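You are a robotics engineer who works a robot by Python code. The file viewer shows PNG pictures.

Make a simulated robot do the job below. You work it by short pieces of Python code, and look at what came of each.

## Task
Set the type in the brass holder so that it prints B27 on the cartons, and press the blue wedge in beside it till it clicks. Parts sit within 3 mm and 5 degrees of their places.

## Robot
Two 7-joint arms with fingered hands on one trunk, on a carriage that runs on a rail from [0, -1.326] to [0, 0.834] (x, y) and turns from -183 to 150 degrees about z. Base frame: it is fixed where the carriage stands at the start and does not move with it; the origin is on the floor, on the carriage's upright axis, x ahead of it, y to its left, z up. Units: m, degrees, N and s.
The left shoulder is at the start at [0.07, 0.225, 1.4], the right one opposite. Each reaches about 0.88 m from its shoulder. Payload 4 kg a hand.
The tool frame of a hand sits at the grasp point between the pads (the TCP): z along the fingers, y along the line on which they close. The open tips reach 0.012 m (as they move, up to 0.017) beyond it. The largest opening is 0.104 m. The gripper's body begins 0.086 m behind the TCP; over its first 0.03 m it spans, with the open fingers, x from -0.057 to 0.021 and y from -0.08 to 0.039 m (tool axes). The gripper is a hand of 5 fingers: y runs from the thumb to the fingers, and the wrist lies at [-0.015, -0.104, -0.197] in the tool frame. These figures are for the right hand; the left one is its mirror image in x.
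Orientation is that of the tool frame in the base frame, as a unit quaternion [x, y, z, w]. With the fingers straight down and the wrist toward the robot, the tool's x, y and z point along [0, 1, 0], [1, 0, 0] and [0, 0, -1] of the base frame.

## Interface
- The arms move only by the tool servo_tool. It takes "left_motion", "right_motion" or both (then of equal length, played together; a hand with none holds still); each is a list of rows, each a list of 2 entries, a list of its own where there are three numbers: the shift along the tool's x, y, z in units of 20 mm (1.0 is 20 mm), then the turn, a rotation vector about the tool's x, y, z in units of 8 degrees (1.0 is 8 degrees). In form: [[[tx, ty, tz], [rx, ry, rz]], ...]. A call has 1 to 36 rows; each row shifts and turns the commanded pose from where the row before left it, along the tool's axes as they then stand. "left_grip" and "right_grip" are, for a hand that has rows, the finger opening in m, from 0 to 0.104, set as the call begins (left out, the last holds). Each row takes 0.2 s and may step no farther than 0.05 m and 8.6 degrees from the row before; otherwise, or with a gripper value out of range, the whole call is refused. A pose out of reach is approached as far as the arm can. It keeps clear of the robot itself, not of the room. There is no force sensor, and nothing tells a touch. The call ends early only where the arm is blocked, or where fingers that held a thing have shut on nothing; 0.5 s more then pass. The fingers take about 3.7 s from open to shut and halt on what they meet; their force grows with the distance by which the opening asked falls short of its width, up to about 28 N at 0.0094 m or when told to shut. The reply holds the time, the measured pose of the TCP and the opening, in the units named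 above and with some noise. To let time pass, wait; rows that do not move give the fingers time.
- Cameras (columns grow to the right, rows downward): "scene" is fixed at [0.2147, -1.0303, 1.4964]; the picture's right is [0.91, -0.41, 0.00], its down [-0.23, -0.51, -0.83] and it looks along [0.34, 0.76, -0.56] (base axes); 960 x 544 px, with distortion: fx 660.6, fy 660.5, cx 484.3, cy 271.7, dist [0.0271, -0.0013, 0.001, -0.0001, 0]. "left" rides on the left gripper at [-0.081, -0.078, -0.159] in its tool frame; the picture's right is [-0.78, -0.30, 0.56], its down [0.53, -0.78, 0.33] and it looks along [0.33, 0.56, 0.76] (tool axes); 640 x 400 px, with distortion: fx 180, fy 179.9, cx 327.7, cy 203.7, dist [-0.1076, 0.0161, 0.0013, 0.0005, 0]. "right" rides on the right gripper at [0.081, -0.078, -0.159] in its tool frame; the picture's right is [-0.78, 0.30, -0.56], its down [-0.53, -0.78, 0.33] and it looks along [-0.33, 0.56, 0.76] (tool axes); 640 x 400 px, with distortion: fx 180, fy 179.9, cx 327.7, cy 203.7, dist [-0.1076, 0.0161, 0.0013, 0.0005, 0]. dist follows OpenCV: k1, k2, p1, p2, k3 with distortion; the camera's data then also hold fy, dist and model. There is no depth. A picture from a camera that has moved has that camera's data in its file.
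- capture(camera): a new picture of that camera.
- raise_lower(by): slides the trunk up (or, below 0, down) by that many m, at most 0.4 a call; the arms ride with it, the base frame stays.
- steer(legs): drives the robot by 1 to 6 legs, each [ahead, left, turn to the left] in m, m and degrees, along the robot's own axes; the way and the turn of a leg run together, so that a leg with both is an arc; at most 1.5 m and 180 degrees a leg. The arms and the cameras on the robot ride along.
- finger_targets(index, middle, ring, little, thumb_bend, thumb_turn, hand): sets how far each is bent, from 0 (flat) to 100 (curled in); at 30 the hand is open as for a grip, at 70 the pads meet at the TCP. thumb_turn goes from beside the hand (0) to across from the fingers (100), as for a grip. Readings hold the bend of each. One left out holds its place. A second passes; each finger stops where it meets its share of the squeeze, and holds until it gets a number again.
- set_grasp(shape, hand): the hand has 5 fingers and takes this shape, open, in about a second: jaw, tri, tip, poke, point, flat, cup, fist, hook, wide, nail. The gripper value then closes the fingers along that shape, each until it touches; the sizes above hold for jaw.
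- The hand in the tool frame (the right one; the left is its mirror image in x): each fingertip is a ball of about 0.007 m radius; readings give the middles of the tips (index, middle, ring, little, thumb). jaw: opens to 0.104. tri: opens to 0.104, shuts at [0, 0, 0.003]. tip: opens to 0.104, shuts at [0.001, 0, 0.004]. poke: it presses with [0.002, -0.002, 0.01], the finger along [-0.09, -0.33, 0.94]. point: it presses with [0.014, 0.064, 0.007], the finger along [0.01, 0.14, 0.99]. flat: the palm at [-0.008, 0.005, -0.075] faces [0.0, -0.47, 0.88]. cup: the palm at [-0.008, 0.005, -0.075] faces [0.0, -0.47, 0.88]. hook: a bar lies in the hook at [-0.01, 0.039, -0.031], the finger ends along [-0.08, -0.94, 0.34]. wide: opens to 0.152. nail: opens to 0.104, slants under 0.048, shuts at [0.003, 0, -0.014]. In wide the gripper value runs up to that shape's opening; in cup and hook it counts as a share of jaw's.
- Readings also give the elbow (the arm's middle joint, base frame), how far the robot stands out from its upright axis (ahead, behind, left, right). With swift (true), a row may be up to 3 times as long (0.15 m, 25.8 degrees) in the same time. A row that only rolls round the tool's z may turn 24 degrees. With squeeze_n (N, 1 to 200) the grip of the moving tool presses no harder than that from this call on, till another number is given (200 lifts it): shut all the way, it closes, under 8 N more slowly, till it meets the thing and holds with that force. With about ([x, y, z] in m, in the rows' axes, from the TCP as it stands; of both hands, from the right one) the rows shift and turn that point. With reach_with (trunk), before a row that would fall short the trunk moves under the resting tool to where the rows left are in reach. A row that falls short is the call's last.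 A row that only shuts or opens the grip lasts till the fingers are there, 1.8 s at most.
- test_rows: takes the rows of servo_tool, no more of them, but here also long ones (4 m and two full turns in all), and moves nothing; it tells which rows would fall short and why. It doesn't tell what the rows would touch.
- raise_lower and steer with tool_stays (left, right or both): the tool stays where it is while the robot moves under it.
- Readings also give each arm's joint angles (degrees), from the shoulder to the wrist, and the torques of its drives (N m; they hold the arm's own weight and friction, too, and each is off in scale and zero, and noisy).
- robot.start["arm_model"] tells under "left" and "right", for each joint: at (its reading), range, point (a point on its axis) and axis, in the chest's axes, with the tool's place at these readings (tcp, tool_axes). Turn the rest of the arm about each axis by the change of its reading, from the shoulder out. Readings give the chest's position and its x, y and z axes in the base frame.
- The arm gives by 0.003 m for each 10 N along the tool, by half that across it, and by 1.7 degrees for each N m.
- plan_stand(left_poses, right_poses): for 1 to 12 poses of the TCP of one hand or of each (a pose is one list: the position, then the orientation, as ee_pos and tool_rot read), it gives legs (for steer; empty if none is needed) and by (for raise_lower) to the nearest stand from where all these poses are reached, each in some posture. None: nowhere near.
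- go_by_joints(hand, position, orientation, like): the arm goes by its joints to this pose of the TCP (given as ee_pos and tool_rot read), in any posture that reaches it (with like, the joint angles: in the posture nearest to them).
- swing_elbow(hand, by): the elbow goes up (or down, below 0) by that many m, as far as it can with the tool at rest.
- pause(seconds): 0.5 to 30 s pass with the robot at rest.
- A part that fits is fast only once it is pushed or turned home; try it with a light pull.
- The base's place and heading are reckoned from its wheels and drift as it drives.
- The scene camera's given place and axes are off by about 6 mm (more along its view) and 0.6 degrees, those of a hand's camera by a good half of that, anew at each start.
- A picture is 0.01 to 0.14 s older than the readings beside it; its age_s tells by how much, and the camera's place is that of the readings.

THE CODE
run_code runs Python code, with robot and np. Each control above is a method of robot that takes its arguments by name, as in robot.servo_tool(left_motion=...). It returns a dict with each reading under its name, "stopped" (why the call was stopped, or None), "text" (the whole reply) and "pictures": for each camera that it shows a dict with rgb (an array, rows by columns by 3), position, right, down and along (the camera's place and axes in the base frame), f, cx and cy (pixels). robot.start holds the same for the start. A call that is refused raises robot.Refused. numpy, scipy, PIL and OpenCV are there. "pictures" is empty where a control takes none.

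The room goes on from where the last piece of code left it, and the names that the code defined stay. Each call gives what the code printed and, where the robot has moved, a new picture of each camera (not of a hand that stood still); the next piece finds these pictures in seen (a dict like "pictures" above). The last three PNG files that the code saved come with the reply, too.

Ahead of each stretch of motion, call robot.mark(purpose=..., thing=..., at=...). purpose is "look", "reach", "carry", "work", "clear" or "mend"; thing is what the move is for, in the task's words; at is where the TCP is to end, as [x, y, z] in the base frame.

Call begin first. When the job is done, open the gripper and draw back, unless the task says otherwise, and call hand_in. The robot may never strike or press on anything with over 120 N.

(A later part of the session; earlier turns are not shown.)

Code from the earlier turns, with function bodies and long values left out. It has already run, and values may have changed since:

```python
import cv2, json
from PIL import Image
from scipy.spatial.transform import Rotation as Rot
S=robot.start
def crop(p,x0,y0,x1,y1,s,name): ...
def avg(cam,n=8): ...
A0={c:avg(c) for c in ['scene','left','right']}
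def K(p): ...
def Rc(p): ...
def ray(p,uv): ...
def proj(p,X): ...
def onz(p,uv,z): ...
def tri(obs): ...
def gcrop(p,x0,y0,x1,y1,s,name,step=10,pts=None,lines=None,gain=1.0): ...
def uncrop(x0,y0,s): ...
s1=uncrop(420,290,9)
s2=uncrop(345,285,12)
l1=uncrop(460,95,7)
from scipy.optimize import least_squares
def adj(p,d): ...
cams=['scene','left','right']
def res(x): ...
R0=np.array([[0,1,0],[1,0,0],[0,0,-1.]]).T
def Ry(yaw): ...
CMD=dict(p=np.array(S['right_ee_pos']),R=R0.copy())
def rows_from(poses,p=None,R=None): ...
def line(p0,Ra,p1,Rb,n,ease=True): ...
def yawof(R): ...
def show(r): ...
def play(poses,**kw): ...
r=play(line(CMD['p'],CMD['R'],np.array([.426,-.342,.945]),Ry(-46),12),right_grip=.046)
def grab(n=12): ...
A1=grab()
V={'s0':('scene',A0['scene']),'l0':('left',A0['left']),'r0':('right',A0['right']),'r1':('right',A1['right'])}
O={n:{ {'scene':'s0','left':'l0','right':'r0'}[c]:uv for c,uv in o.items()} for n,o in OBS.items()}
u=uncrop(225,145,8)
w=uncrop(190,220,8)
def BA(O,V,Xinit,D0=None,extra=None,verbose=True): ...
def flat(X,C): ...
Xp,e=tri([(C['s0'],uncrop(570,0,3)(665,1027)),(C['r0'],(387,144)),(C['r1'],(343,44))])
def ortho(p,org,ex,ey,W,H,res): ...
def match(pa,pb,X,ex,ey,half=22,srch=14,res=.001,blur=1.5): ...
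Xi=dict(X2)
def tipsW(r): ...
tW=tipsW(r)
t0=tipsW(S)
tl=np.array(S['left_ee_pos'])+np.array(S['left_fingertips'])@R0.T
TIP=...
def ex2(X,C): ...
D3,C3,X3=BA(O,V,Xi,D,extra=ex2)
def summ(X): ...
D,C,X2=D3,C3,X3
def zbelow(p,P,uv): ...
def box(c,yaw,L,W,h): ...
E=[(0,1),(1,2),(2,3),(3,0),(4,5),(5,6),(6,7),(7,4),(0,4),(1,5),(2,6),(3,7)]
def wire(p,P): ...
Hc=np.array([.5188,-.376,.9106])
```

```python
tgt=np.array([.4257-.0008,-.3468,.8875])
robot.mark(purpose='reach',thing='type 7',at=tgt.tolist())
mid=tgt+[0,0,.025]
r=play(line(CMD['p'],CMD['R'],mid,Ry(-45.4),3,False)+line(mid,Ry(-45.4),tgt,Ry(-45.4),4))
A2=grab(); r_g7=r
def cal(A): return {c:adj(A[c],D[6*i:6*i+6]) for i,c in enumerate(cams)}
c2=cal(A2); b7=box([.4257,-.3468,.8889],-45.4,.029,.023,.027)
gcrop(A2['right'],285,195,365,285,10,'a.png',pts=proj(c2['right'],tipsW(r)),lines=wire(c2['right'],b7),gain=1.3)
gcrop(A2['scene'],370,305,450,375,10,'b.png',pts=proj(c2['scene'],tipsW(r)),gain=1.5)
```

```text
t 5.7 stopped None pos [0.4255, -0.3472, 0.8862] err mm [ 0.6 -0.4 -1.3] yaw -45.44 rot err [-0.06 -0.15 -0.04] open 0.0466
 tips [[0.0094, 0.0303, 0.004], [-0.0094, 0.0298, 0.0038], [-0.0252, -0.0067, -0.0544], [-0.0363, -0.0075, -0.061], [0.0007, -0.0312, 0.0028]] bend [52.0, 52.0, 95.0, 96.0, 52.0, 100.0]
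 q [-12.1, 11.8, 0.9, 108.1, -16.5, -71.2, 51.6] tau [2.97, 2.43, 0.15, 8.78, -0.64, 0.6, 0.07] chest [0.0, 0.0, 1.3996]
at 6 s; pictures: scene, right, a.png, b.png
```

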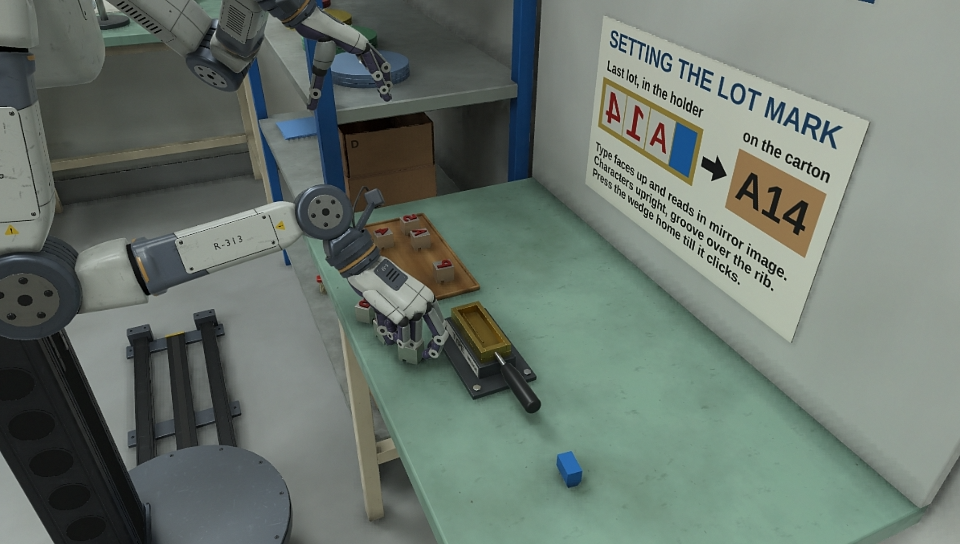

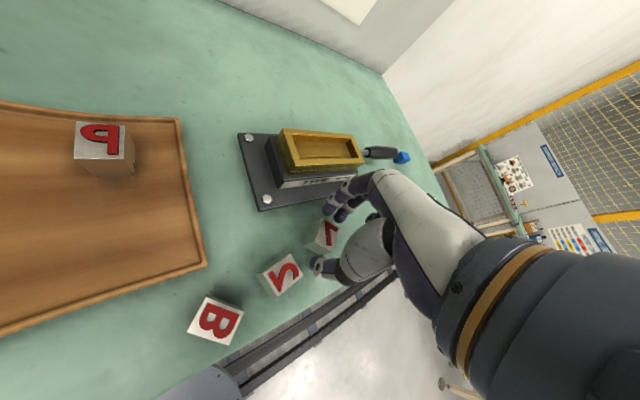

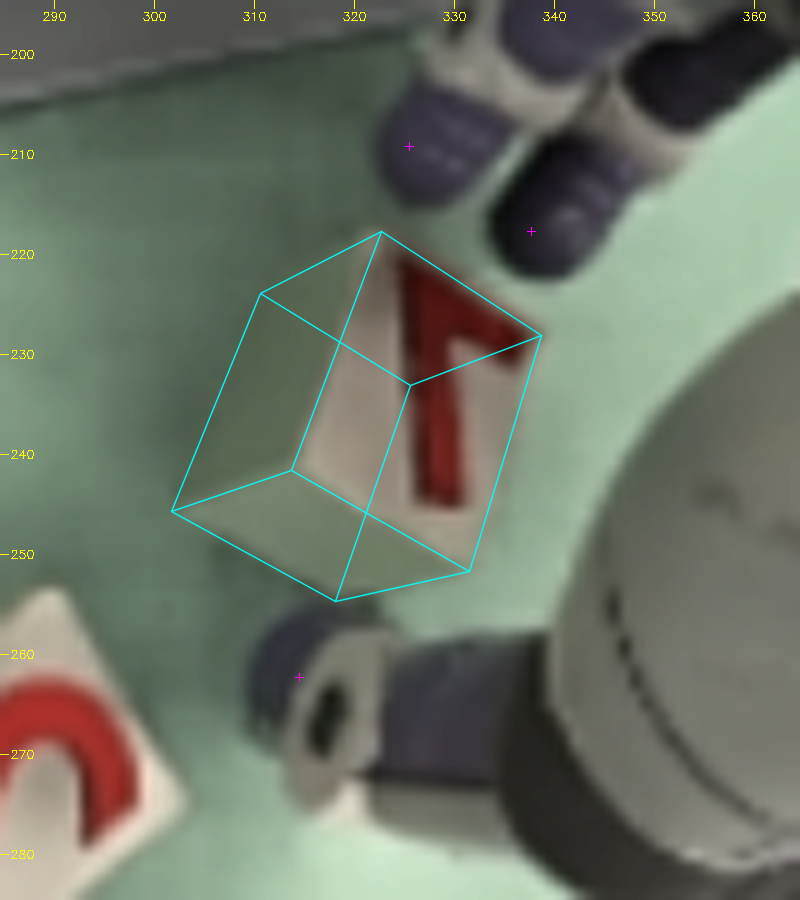

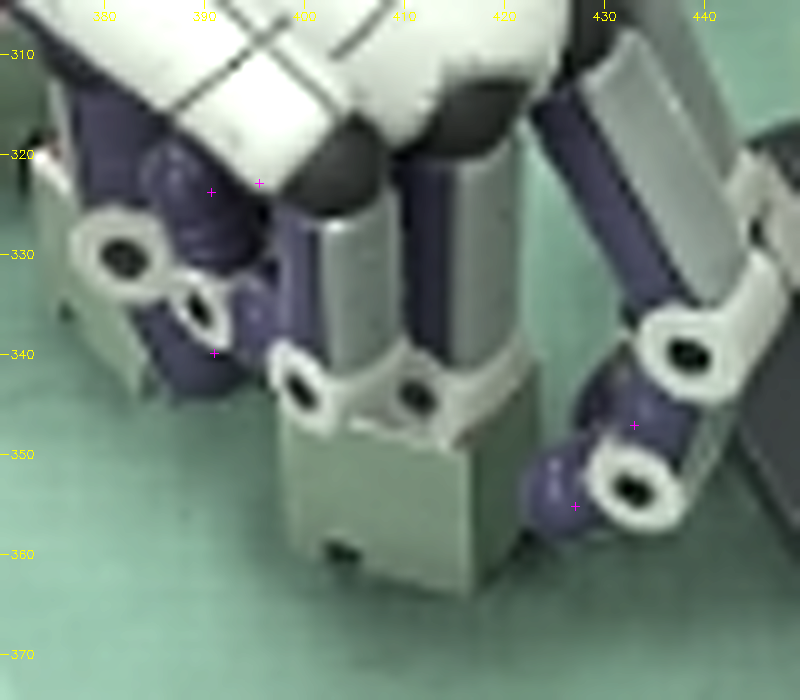

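```python
p=CMD['p']+[0,0,.0012]
r=play([(p,CMD['R'])]*6,right_grip=0.0,squeeze_n=12)
A3=grab(); c3=cal(A3)
gcrop(A3['right'],285,195,365,285,10,'a.png',pts=proj(c3['right'],tipsW(r)),lines=wire(c3['right'],b7),gain=1.3)
gcrop(A3['scene'],370,305,450,375,10,'b.png',pts=proj(c3['scene'],tipsW(r)),lines=wire(c3['scene'],b7),gain=1.5)
```

```text
t 7.4 stopped None pos [0.4254, -0.3473, 0.8879] err mm [ 0.5 -0.5 -0.8] yaw -45.44 rot err [-0.06 -0.15 -0.04] open 0.0252
 tips [[0.0089, 0.0179, 0.0044], [-0.0083, 0.0194, 0.0036], [-0.0251, -0.0075, -0.0589], [-0.0358, -0.0087, -0.0646], [0.0006, -0.0201, 0.0034]] bend [61.0, 61.0, 98.0, 99.0, 60.0, 100.0]
 q [-12.1, 11.8, 0.9, 108.2, -16.5, -71.4, 51.5] tau [3.34, 1.88, -0.01, 8.99, -0.77, 0.57, 0.09] chest [0.0001, -0.0001, 1.3996]
at 7 s; pictures: scene, right, a.png, b.png
```

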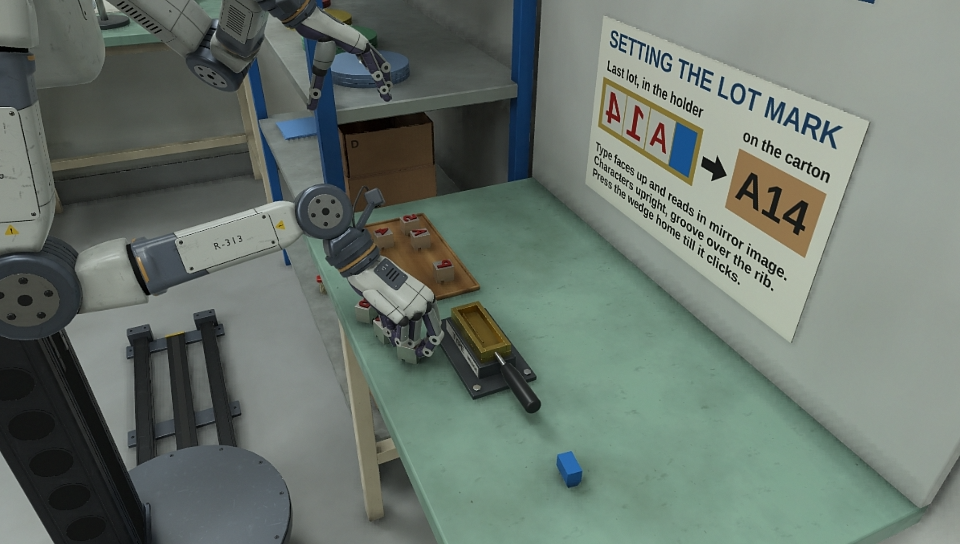

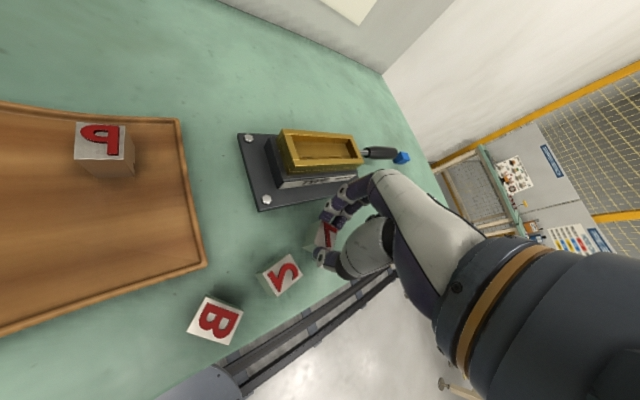

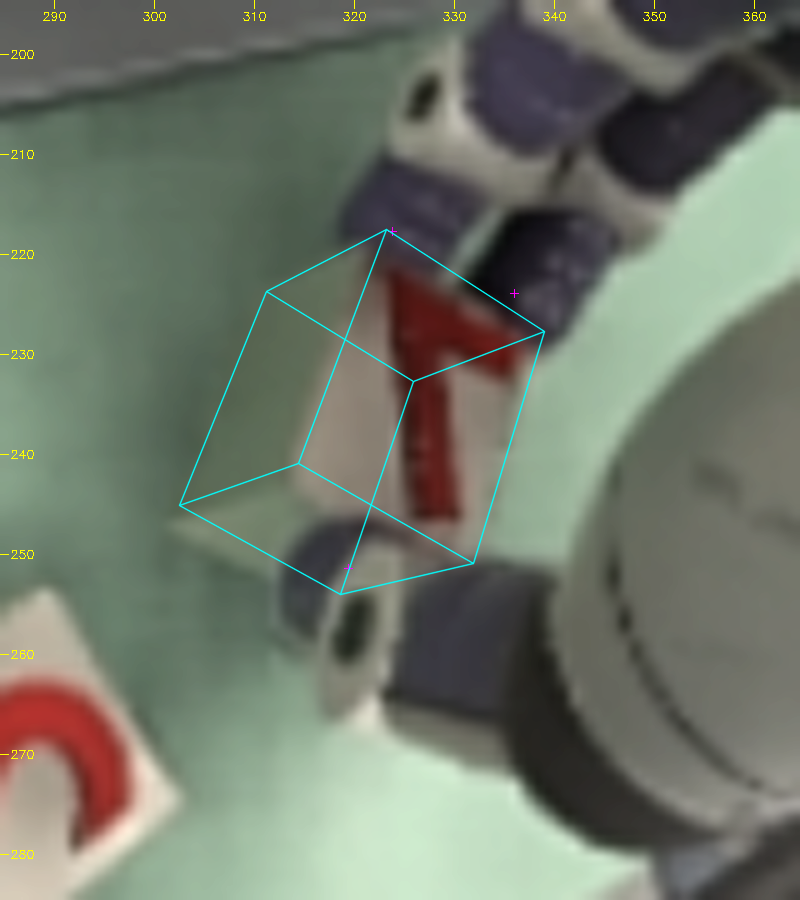

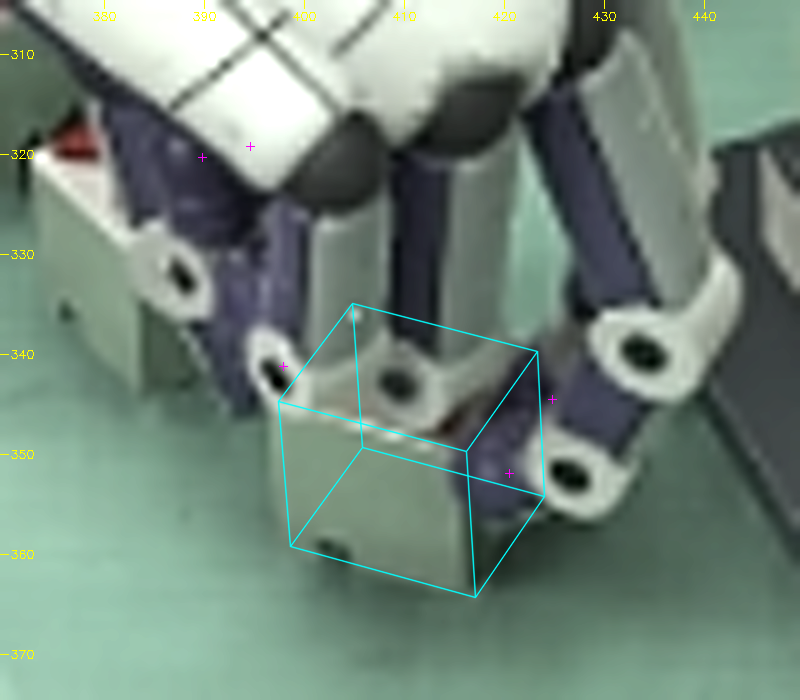

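```python
def sm(s): s=np.clip(s,0,1); return s*s*(3-2*s)
def arc(p1,R1,ztop,n,up=.35,start=.2,end=.9,down=.7):
    p0,Ra=CMD['p'],CMD['R']; p1=np.array(p1,float); w_=Rot.from_matrix(Ra.T@R1).as_rotvec(); out=[]
    for i in range(1,n+1):
        s=i/n; a=np.clip((s-start)/(end-start),0,1); h=.5*sm(a)+.5*a
        p=p0+(p1-p0)*sm(a); p[2]=p0[2]+(ztop-p0[2])*sm(s/up)+(p1[2]-ztop)*sm((s-down)/(1-down))
        out.append((p,Ra@Rot.from_rotvec(w_*h).as_matrix()))
    return out
tgt=[.5192,-.3450,.943]
ps=arc(tgt,Ry(0),.958,16,start=.22)
print(np.array([p for p,_ in ps]))
robot.mark(purpose='carry',thing='type 7',at=[.5195,-.343,.925])
r=play(ps)
A4=grab(); c4=cal(A4); r4=r
Rm=Rot.from_quat(r['right_tool_rot']).as_matrix()
bb=box(np.array(r['right_ee_pos'])+[-.0015,0,.001],0,.029,.023,.027)
gcrop(A4['right'],290,200,370,280,11,'a.png',gain=1.3)
gcrop(A4['scene'],435,265,515,345,11,'b.png',gain=1.7)
gcrop(A4['left'],480,95,560,175,11,'c.png',gain=1.3)
```

```text
[[ 0.4249 -0.3468  0.8945]
 [ 0.4249 -0.3468  0.9089]
 [ 0.4249 -0.3468  0.9271]
 [ 0.4254 -0.3468  0.9443]
 [ 0.4297 -0.3467  0.9558]
 [ 0.4374 -0.3466  0.958 ]
 [ 0.4477 -0.3464  0.958 ]
 [ 0.4597 -0.3461  0.958 ]
 [ 0.4726 -0.3459  0.958 ]
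 [ 0.4854 -0.3456  0.958 ]
 [ 0.4973 -0.3454  0.958 ]
 [ 0.5075 -0.3452  0.9569]
 [ 0.5149 -0.3451  0.9533]
 [ 0.5188 -0.345   0.9486]
 [ 0.5192 -0.345   0.9447]
 [ 0.5192 -0.345   0.943 ]]
t 11.0 stopped None pos [0.5192, -0.3446, 0.9429] err mm [ 0.   0.4 -0.1] yaw -0.16 rot err [-0.08  0.08 -0.16] open 0.0248
 tips [[0.0089, 0.0179, 0.0044], [-0.0083, 0.0194, 0.0036], [-0.0239, -0.005, -0.066], [-0.037, -0.0049, -0.0698], [0.0006, -0.0201, 0.0034]] bend [61.0, 61.0, 100.0, 100.0, 60.0, 100.0]
 q [1.9, 31.2, -4.6, 100.4, 25.1, -62.1, 10.7] tau [7.21, 4.63, 2.55, 7.97, -0.29, 0.84, 0.12] chest [0.0001, 0.0, 1.3996]
at 11 s; pictures: scene, right, a.png, b.png, c.png
```

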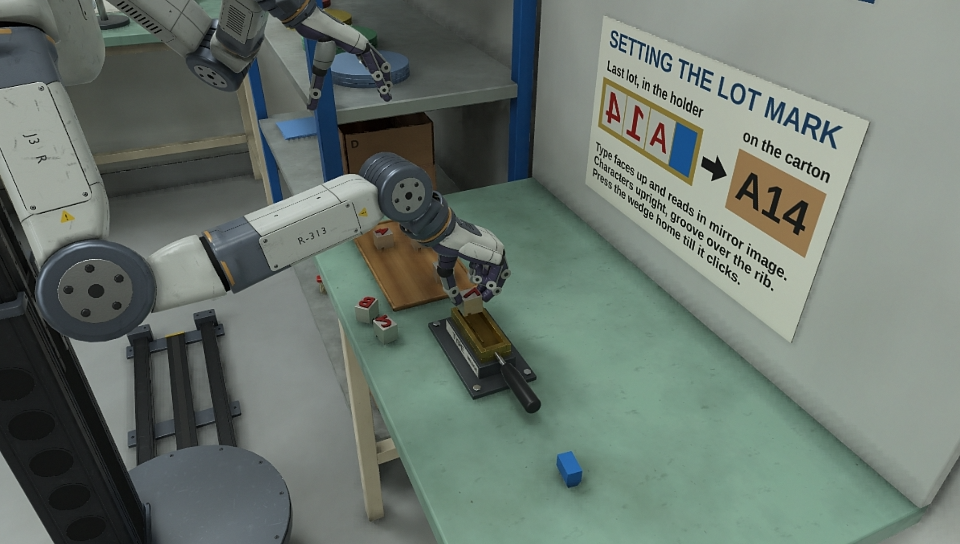

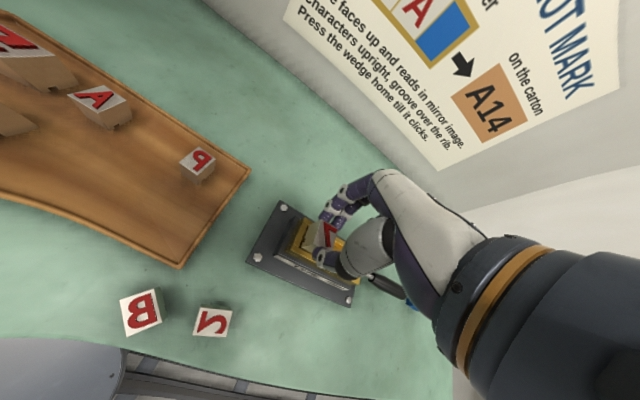

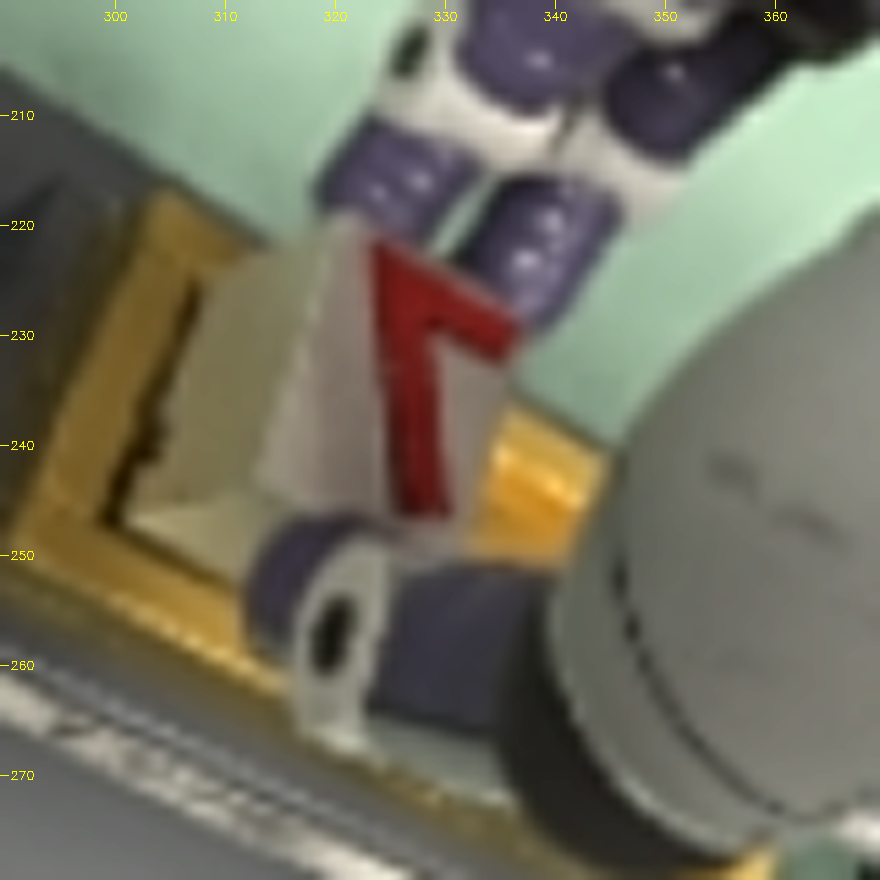

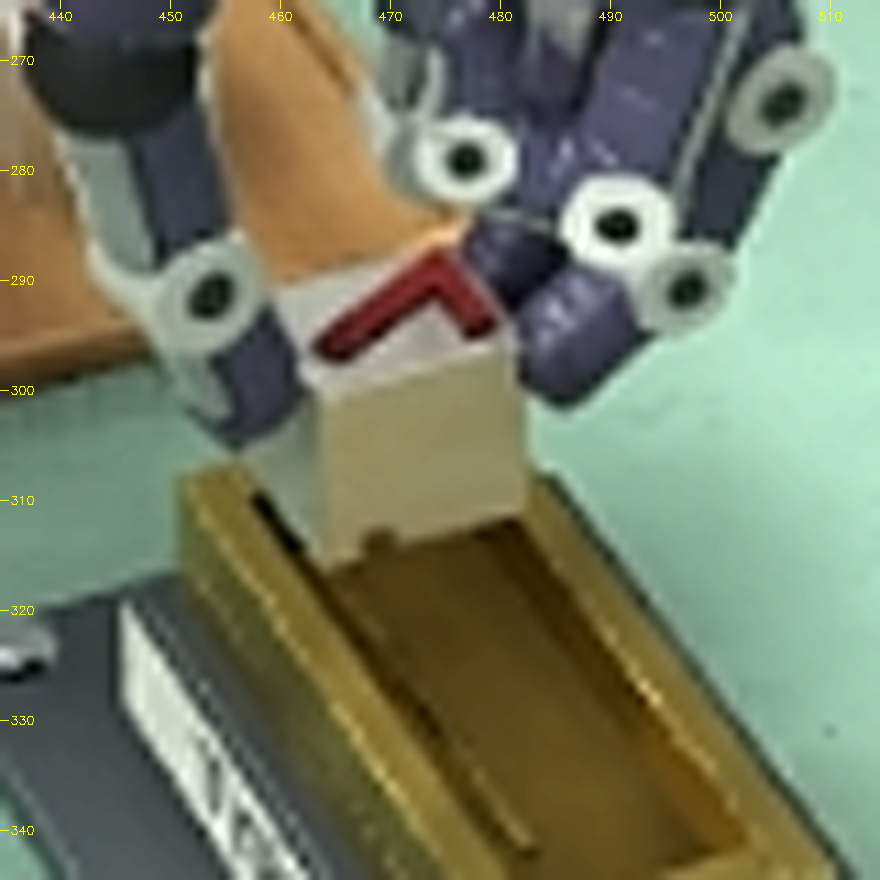

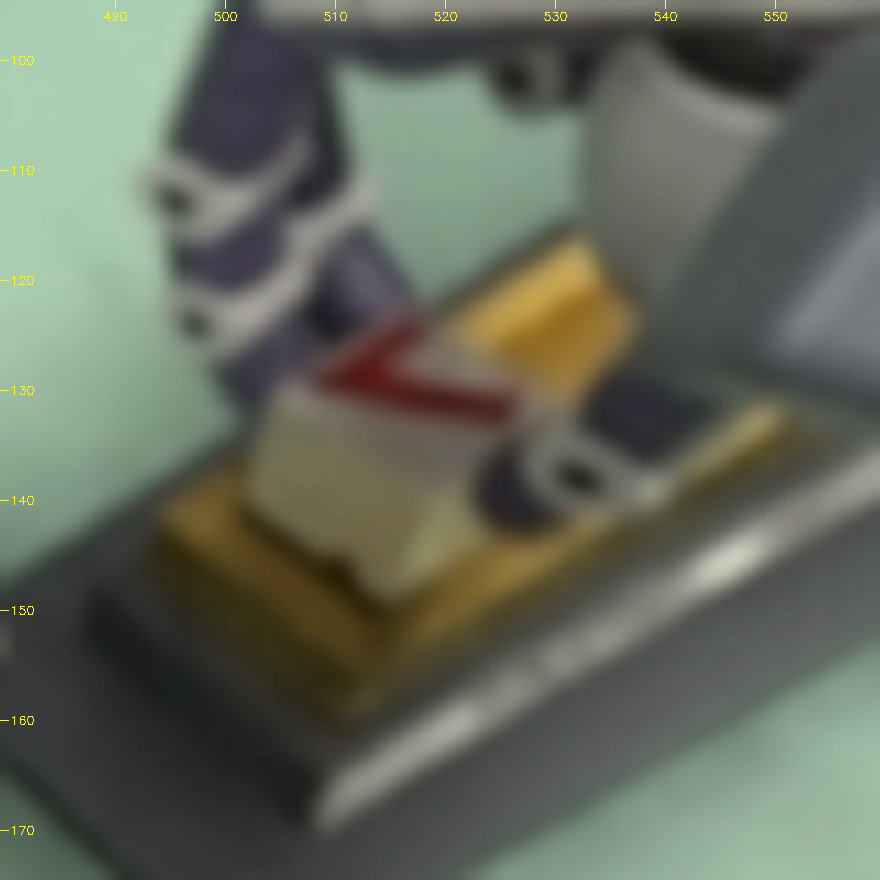

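```python
from scipy.ndimage import map_coordinates, gaussian_filter1d
def edge_meas(p,A,B,ts,rng=1.5):
    im=p['f32']; out=[]
    for t in ts:
        P=A+(B-A)*t; q=proj(p,P); d=proj(p,P+(B-A)*.01)-q; d/=np.linalg.norm(d); n=np.array([-d[1],d[0]])
        s=np.arange(-rng-1,rng+1.01,.1); G=q+s[:,None,None]*n+np.array([-1,0,1.])[None,:,None]*d
        pr=np.stack([map_coordinates(im[max(0,int(q[1])-12):int(q[1])+13,max(0,int(q[0])-12):int(q[0])+13,k],[G[...,1]-max(0,int(q[1])-12),G[...,0]-max(0,int(q[0])-12)],order=3).mean(1) for k in range(3)],1)
        g=np.linalg.norm(gaussian_filter1d(pr,3,axis=0,order=1),axis=1)*10
        g=g[10:-10]; ss=s[10:-10]; i=g.argmax()
        if 0<i<len(g)-1 and g[i]>6: out.append((t,q+ss[i]*n,n,g[i],ss[i]))
    return out
HO=box(Hc,0,.0442,.1066,.012); HI=box(Hc,0,.0298,.0903,.012); PL=box([Hc[0],Hc[1],X2['Pl_rp'][2]],0,2*(Hc[0]-X2['Pl_rp'][0]),X2['Pl_rp'][1]-X2['Pl_rm'][1],.006)
def rep(p,P,edges,lab):
    for a,b,t0,t1 in edges:
        m=edge_meas(p,P[a],P[b],np.linspace(t0,t1,7),2)
        if not m: print(lab,a,b,'none'); continue
        z=P[a][2]; Q=onz(p,np.array([k[1] for k in m]),z); ax=0 if abs(P[a][0]-P[b][0])<abs(P[a][1]-P[b][1]) else 1
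        print(lab,a,b,'xy'[ax],'%.4f'%np.median(Q[:,ax]),'d mm',np.round((Q[:,ax]-P[a][ax])*1e3,1))
ALL=[(0,1,.1,.9),(1,2,.15,.85),(2,3,.1,.9),(3,0,.15,.85)]
for v in ['s0','l0','r1']:
    rep(C[v],HO,ALL,v+' O'); rep(C[v],HI,ALL,v+' I')
rep(c4['right'],HO,[(0,1,.02,.08),(0,1,.45,.55),(2,3,.7,.97),(3,0,.15,.85)],'r4 O')
rep(c4['left'],HO,[(0,1,.45,.6),(2,3,.6,.97),(3,0,.15,.85)],'l4 O')
a_=uncrop(435,265,11); b_=uncrop(290,200,11); c_=uncrop(480,95,11)
def fitbox(obs,x0,dims=(.029,.023,.027),freedims=False):
    def mk(x):
        d=x[6:9] if freedims else dims
        return box(x[:3],Rot.from_rotvec(x[3:6]).as_matrix(),*d)
    def f(x):
        P=mk(x); return np.concatenate([proj(p,P[i])-uv for p,i,uv in obs])
    s=least_squares(f,np.r_[x0,0,0,0,dims] if freedims else np.r_[x0,0,0,0],loss='soft_l1',f_scale=.4,x_scale=1e-3)
    P=mk(s.x); print('top',P[:4].mean(0),'bottom',P[4:].mean(0),'rot',np.degrees(s.x[3:6]).round(2),s.x[6:],'res',s.fun.round(1)); return P,s.x
ob=[(c4['scene'],2,a_(316,392)),(c4['scene'],1,a_(520,337)),(c4['scene'],6,a_(324,572)),(c4['scene'],5,a_(528,513)),
(c4['right'],0,b_(345,208)),(c4['right'],3,b_(255,487)),(c4['right'],1,b_(530,325)),(c4['right'],7,b_(122,517)),(c4['right'],4,b_(208,280)),
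(c4['left'],0,c_(272,395)),(c4['left'],4,c_(243,490)),(c4['left'],7,c_(390,603))]
fitbox(ob,[.518,-.345,.944],freedims=True)
Pb,xb=fitbox(ob,[.518,-.345,.944])
def tri_view(A,c,Ps,cen,name='a.png',half=32,s=9):
    ims=[]
    for k,g in(('right',1.3),('scene',1.7),('left',1.3)):
        q=proj(c[k],cen).round().astype(int)
        q[0]=min(q[0],A[k]['rgb'].shape[1]-half)
        ims.append(gcrop(A[k],q[0]-half,q[1]-half,q[0]+half,q[1]+half,s,None,lines=sum([wire(c[k],P) for P in Ps],[]),gain=g))
    Image.fromarray(np.hstack(ims)).save(name)
tri_view(A4,c4,[Pb],Pb.mean(0))
```

```text
s0 O 0 1 x 0.5431 d mm [0.  2.2 2.3 2.1 2.1 2.2 2.2]
s0 O 1 2 y -0.4295 d mm [ 0.4 -0.2 -0.4 -0.2 -0.2 -0.  -0. ]
s0 O 2 3 x 0.4964 d mm [-0.1 -0.2 -0.3 -0.3 -0.3 -0.2 -0.5]
s0 O 3 0 y -0.3222 d mm [0.2 0.5 0.5 0.  0.  0.5 0.5]
s0 I 0 1 x 0.5339 d mm [0.2 0.5 0.3 0.3 0.2 0.  0.2]
s0 I 1 2 y -0.4213 d mm [ 0.  -0.4 -0.2 -0.6 -0.4 -0.2 -0.2]
s0 I 2 3 x 0.5036 d mm [-0.5 -0.3 -0.5  0.2 -0.2]
s0 I 3 0 y -0.3311 d mm [-0.2 -0.5 -0.2 -0.2  0.   0.   0.2]
l0 O 0 1 x 0.5417 d mm [1.  0.8 1.  0.8 0.8 0.8 2. ]
l0 O 1 2 y -0.4291 d mm [ 0.2  0.3  0.2  0.2 -0.2  0.2 -0.3]
l0 O 2 3 x 0.4963 d mm [-0.2 -0.2 -0.4 -0.4 -0.4 -0.4 -0.4]
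l0 O 3 0 y -0.3220 d mm [0.7 0.7 0.5 0.6 0.7 0.8 0.6]
l0 I 0 1 x 0.5337 d mm [0.  0.  0.  0.2 0.  0.2 0. ]
l0 I 1 2 y -0.4211 d mm [ 0.2 -0.2  0.   0.   0.   0.  -0.3]
l0 I 2 3 x 0.5039 d mm [ 0.2  0.   0.  -0.2  0.2  0.4  0. ]
l0 I 3 0 y -0.3303 d mm [0.5 0.7 0.7 0.6 0.4 0.4 0.4]
r1 O 0 1 x 0.5419 d mm [ 1.9 -0.6  0.9  1.   1.9  2.1  0.9]
r1 O 1 2 y -0.4293 d mm [ 0.2  0.  -0.2  0.2  0.2 -0.2  0. ]
r1 O 2 3 x 0.4964 d mm [-0.3 -0.5 -0.3 -0.1 -0.6 -0.4 -0. ]
r1 O 3 0 y -0.3228 d mm [ 0.1 -0.1 -0.3 -0.3 -0.4 -0.1 -0. ]
r1 I 0 1 x 0.5337 d mm [-0.3 -0.6  0.5  0.2 -0.  -0.   0.7]
r1 I 1 2 y -0.4211 d mm [ 0.2  0.4  0.2  0.   0.  -0.2  0. ]
r1 I 2 3 x 0.5037 d mm [-0.  -0.2  0.2 -0.6 -1.  -0.7 -0.1]
r1 I 3 0 y -0.3304 d mm [0.7 0.3 0.3 0.1 0.4 0.6 0.6]
r4 O 0 1 x 0.5436 d mm [2.7 2.5 2.5 2.5 2.7 2.7 2.7]
r4 O 0 1 x 0.5410 d mm [0.3 0.  0.  0.  0.2 0.2]
r4 O 2 3 x 0.4965 d mm [-0.2 -0.1 -0.2 -0.2  0.  -0.2 -0.3]
r4 O 3 0 y -0.3219 d mm [0.6 0.8 1.3 1.1 0.9 0.6 0.6]
l4 O 0 1 x 0.5419 d mm [0.8 0.4 0.6 1.  1.  1.  1. ]
l4 O 2 3 x 0.4963 d mm [-0.2 -0.5 -0.4 -0.7  3.3]
l4 O 3 0 y -0.3219 d mm [0.9 1.3 0.7 0.6 0.9 0.8 0.8]
top [ 0.5181 -0.342   0.9432] bottom [ 0.5185 -0.3425  0.9151] rot [-1.04 -0.84  1.62] [0.029  0.0236 0.0281] res [ 0.1  0.4  0.2 -0.2 -0.1  0.  -0.3 -0.2  0.2  0.5 -0.1 -0.5  0.2 -0.3  0.1  0.5  0.7 -0.   0.1  0.4 -0.1  1.1 -0.5  0.3]
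top [ 0.5182 -0.342   0.9426] bottom [ 0.5187 -0.3425  0.9156] rot [-1.08 -0.92  1.3 ] [] res [ 0.1  0.6  0.2  0.1 -0.1 -0.3 -0.3 -0.6  0.3  0.6 -0.2 -0.5 -0.2 -0.3  0.5  0.4  1.2 -0.1  0.2  0.5  0.   0.7 -0.4  0. ]
at 11 s; pictures: a.png
```

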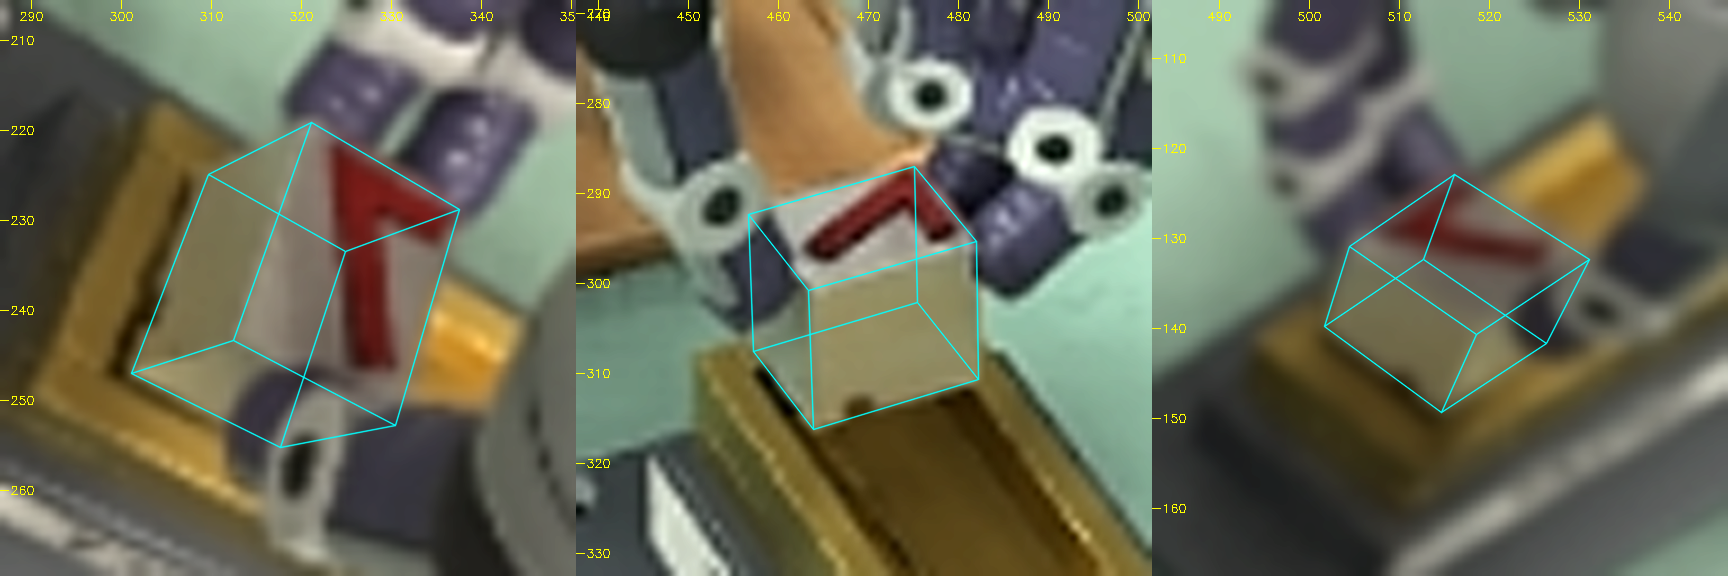

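```python
def fitedges(c,edges,x0,dims=(.029,.0233,.0275),it=3,rng=(1.5,1.2,1.0),dsig=.0003,quiet=False):
    x=np.r_[x0[:6],dims]
    mk=lambda x:box(x[:3],Rot.from_rotvec(x[3:6]).as_matrix(),*x[6:9])
    for k in range(it):
        P=mk(x); M=[]
        for cam,es in edges.items():
            for a,b,t0,t1 in es:
                for t,uv,n,g,s_ in edge_meas(c[cam],P[a],P[b],np.linspace(t0,t1,max(2,int(round(8*(t1-t0))))),rng[k]): M.append((cam,a,b,t,uv,n,g))
        def f(x):
            P=mk(x); return np.r_[[(proj(c[cam],P[a]+(P[b]-P[a])*t)-uv)@n/(.4 if cam=='left' else .25) for cam,a,b,t,uv,n,g in M],(x[6:9]-dims)/dsig]
        s=least_squares(f,x,loss='soft_l1',x_scale=1e-3); x=s.x
    P=mk(x); sd=np.sqrt(np.diag(np.linalg.inv(s.jac.T@s.jac)))
    if not quiet: print('top',P[:4].mean(0),'bottom',P[4:].mean(0),'rot',np.degrees(x[3:6]).round(2),'dims',x[6:],'n',len(M),'rms',s.fun.std().round(2),'sd',(sd[:3]*1e3).round(2),np.degrees(sd[3:6]).round(2))
    return P,x
ED={'scene':[(1,2,.15,.85),(5,6,.1,.6),(2,6,.2,.85),(1,5,.4,.8),(6,7,.15,.85),(3,0,.15,.55)],
'right':[(0,3,.15,.85),(4,7,.15,.55),(4,7,.85,.92),(3,7,.3,.85),(7,6,.15,.5),(0,4,.2,.8),(1,2,.25,.85)],
'left':[(4,7,.1,.5),(0,4,.2,.8),(7,6,.15,.55),(1,2,.4,.6)]}
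Pb,xb=fitedges(c4,ED,xb)
tri_view(A4,c4,[Pb],Pb.mean(0))
```

```text
top [ 0.5178 -0.3423  0.9428] bottom [ 0.5189 -0.3422  0.9154] rot [ 0.13 -2.11  1.88] dims [0.0295 0.0242 0.0274] n 63 rms 1.22 sd [0.25 0.11 0.15] [0.41 0.83 0.44]
at 11 s; pictures: a.png
```

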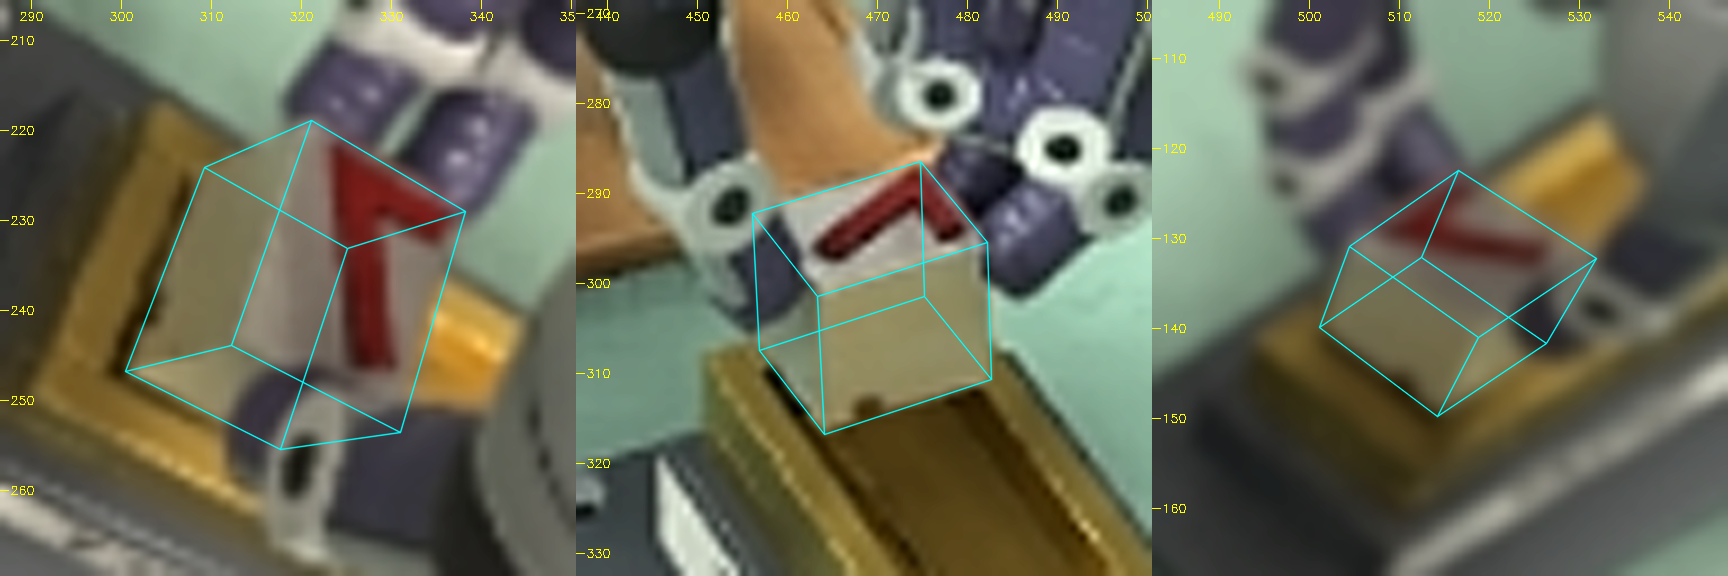

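```python
def corrected(bottom,rot,goal):
    Q=Rot.from_rotvec(-np.radians(rot)).as_matrix()
    return np.array(goal)+Q@(CMD['p']-np.array(bottom)),Q@CMD['R']
p1,R1=corrected([.5187,-.3424,.9155],[-.3,-1.3,1.6],[.5188,-.3440,.9130])
p2=p1-[0,0,.0065]
r=play(line(CMD['p'],CMD['R'],p1,R1,2,False)+line(p1,R1,p2,R1,4,False))
A5=grab(); c5=cal(A5); r5=r
Pb5,xb5=fitedges(c5,{'scene':[(1,2,.15,.85),(5,6,.1,.6),(2,6,.2,.7),(1,5,.4,.7),(3,0,.15,.55)],'right':[(0,3,.15,.85),(3,7,.3,.7),(0,4,.2,.7),(1,2,.25,.85)],'left':[(0,4,.2,.7),(1,2,.4,.6)]},np.r_[.5188,-.344,.934,0,0,0],dims=(.0293,.0237,.0275))
tri_view(A5,c5,[Pb5],Pb5.mean(0)); tri_view(A5,c5,[],Pb5.mean(0),'b.png')
```

```text
t 12.6 stopped None pos [0.5203, -0.3466, 0.9356] err mm [0.5 0.2 1.6] yaw -1.46 rot err [ 0.02 -0.17  0.14] open 0.0248
 tips [[0.0095, 0.0195, 0.0046], [-0.0083, 0.0194, 0.0036], [-0.0239, -0.005, -0.066], [-0.037, -0.0049, -0.0698], [0.0006, -0.0201, 0.0034]] bend [61.0, 61.0, 100.0, 100.0, 60.0, 100.0]
 q [2.5, 30.7, -4.6, 98.8, 24.9, -62.3, 11.3] tau [5.74, 4.53, 1.93, 7.61, -0.09, 0.45, 0.1] chest [0.0003, -0.0001, 1.3996]
top [ 0.5188 -0.3442  0.9347] bottom [ 0.5194 -0.3432  0.907 ] rot [ 2.05 -1.11 -2.95] dims [0.0295 0.0237 0.0276] n 31 rms 1.08 sd [0.35 0.15 0.17] [0.73 1.16 0.73]
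at 13 s; pictures: scene, right, a.png, b.png
```

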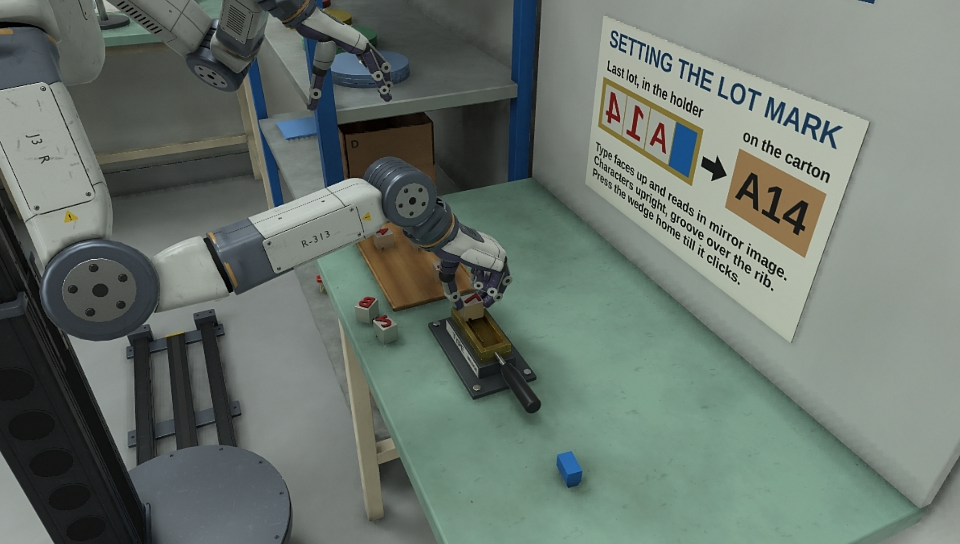

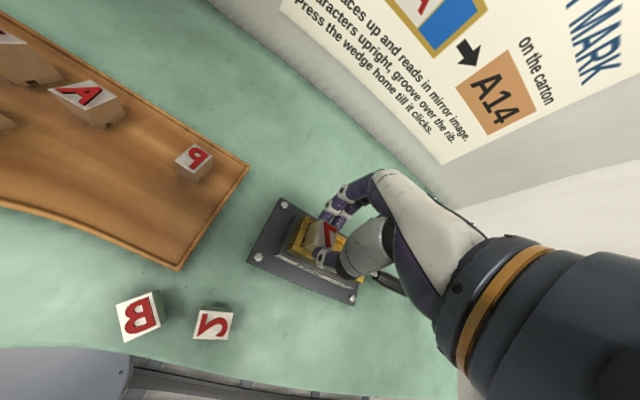

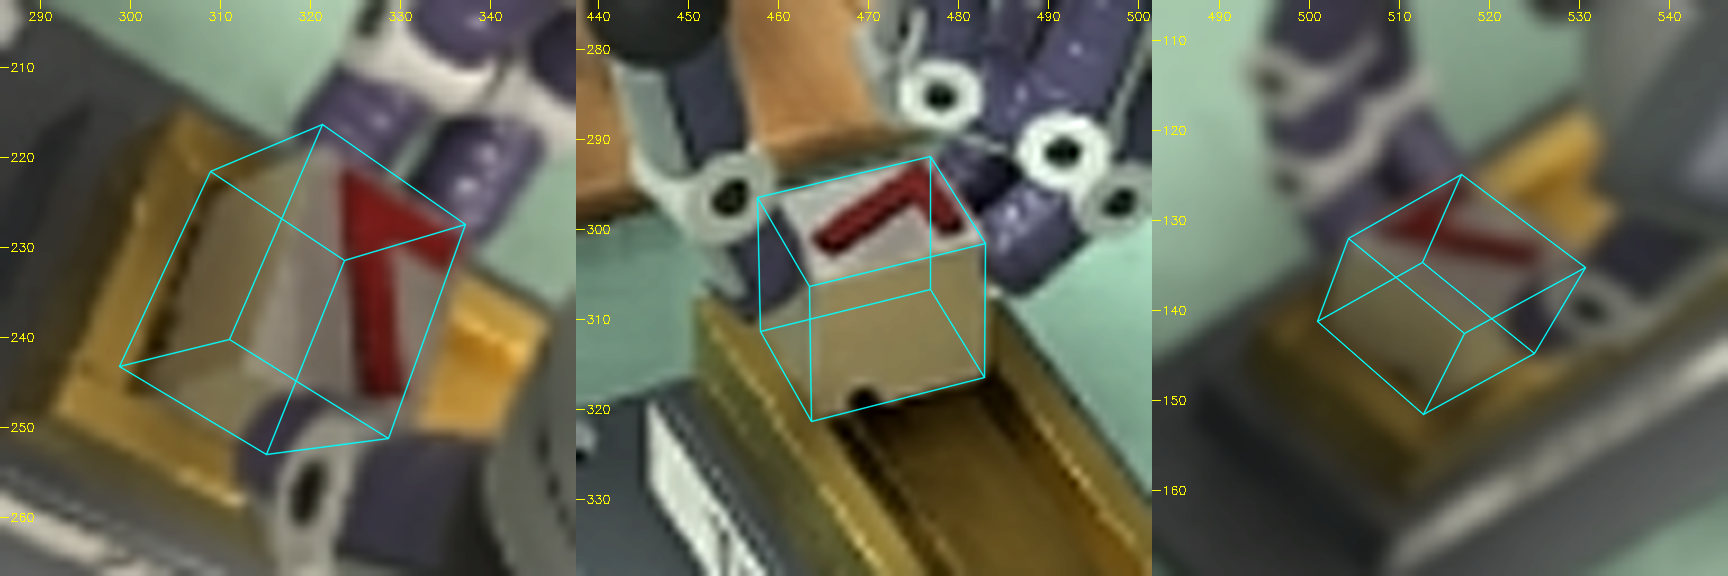

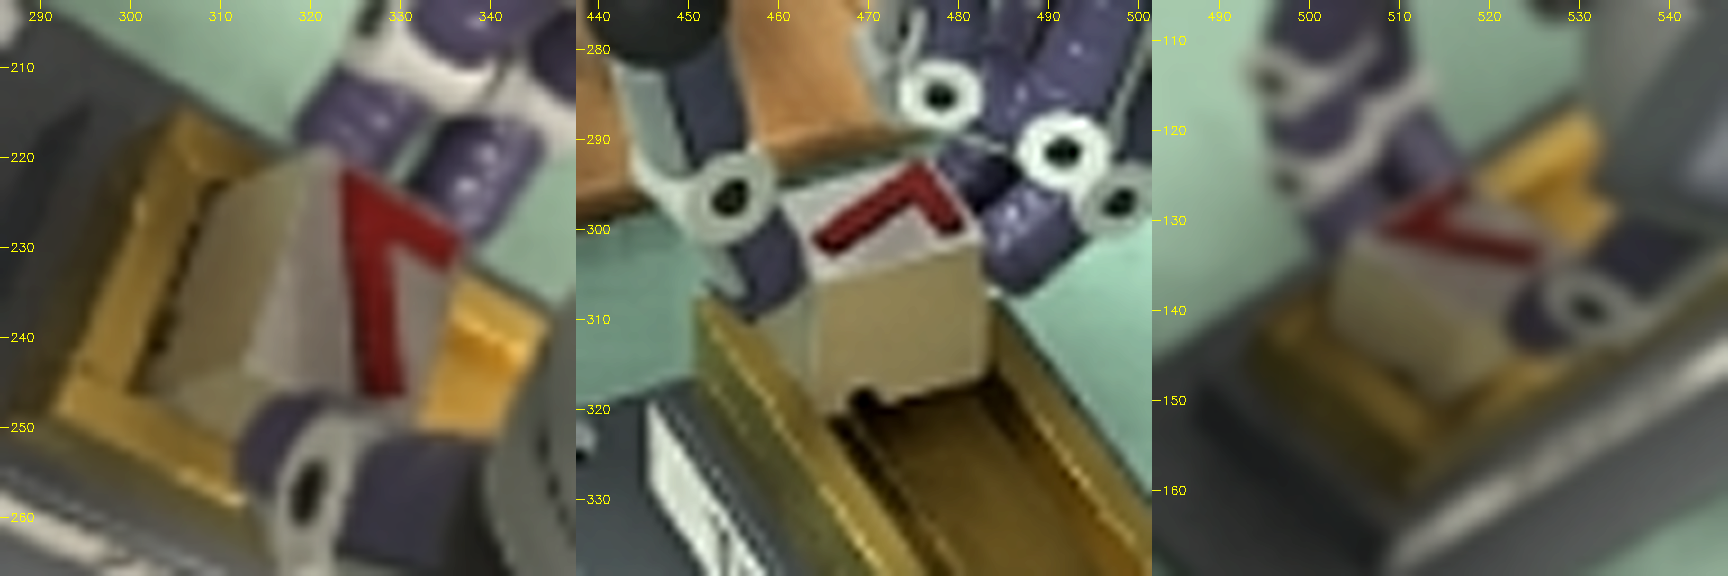

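```python
p1=CMD['p']+[-.0003,.0005,0]; p1[2]=.9275
p2=p1+[0,.0018,-.002]
r=play(line(CMD['p'],CMD['R'],p1,CMD['R'],3,False)+line(p1,CMD['R'],p2,CMD['R'],2,False))
A6=grab(); c6=cal(A6); r6=r
T7=box([.5188,-.3427,.926],0,.029,.0233,.0275)
tri_view(A6,c6,[T7],T7.mean(0)); tri_view(A6,c6,[],T7.mean(0),'b.png')
```

```text
t 14.0 stopped None pos [0.5214, -0.3451, 0.9263] err mm [ 1.9 -0.6  0.8] yaw -1.46 rot err [ 0.02 -0.17  0.14] open 0.0253
 tips [[0.0095, 0.0195, 0.0046], [-0.0089, 0.0195, 0.0032], [-0.025, -0.0039, -0.0658], [-0.0364, -0.005, -0.0707], [0.0016, -0.0212, 0.003]] bend [60.0, 61.0, 100.0, 100.0, 60.0, 100.0]
 q [2.3, 30.1, -5.0, 97.7, 24.3, -61.0, 11.1] tau [4.77, 3.9, 1.3, 7.37, 0.12, 0.21, 0.11] chest [0.0002, -0.0001, 1.3997]
at 14 s; pictures: scene, right, a.png, b.png
```

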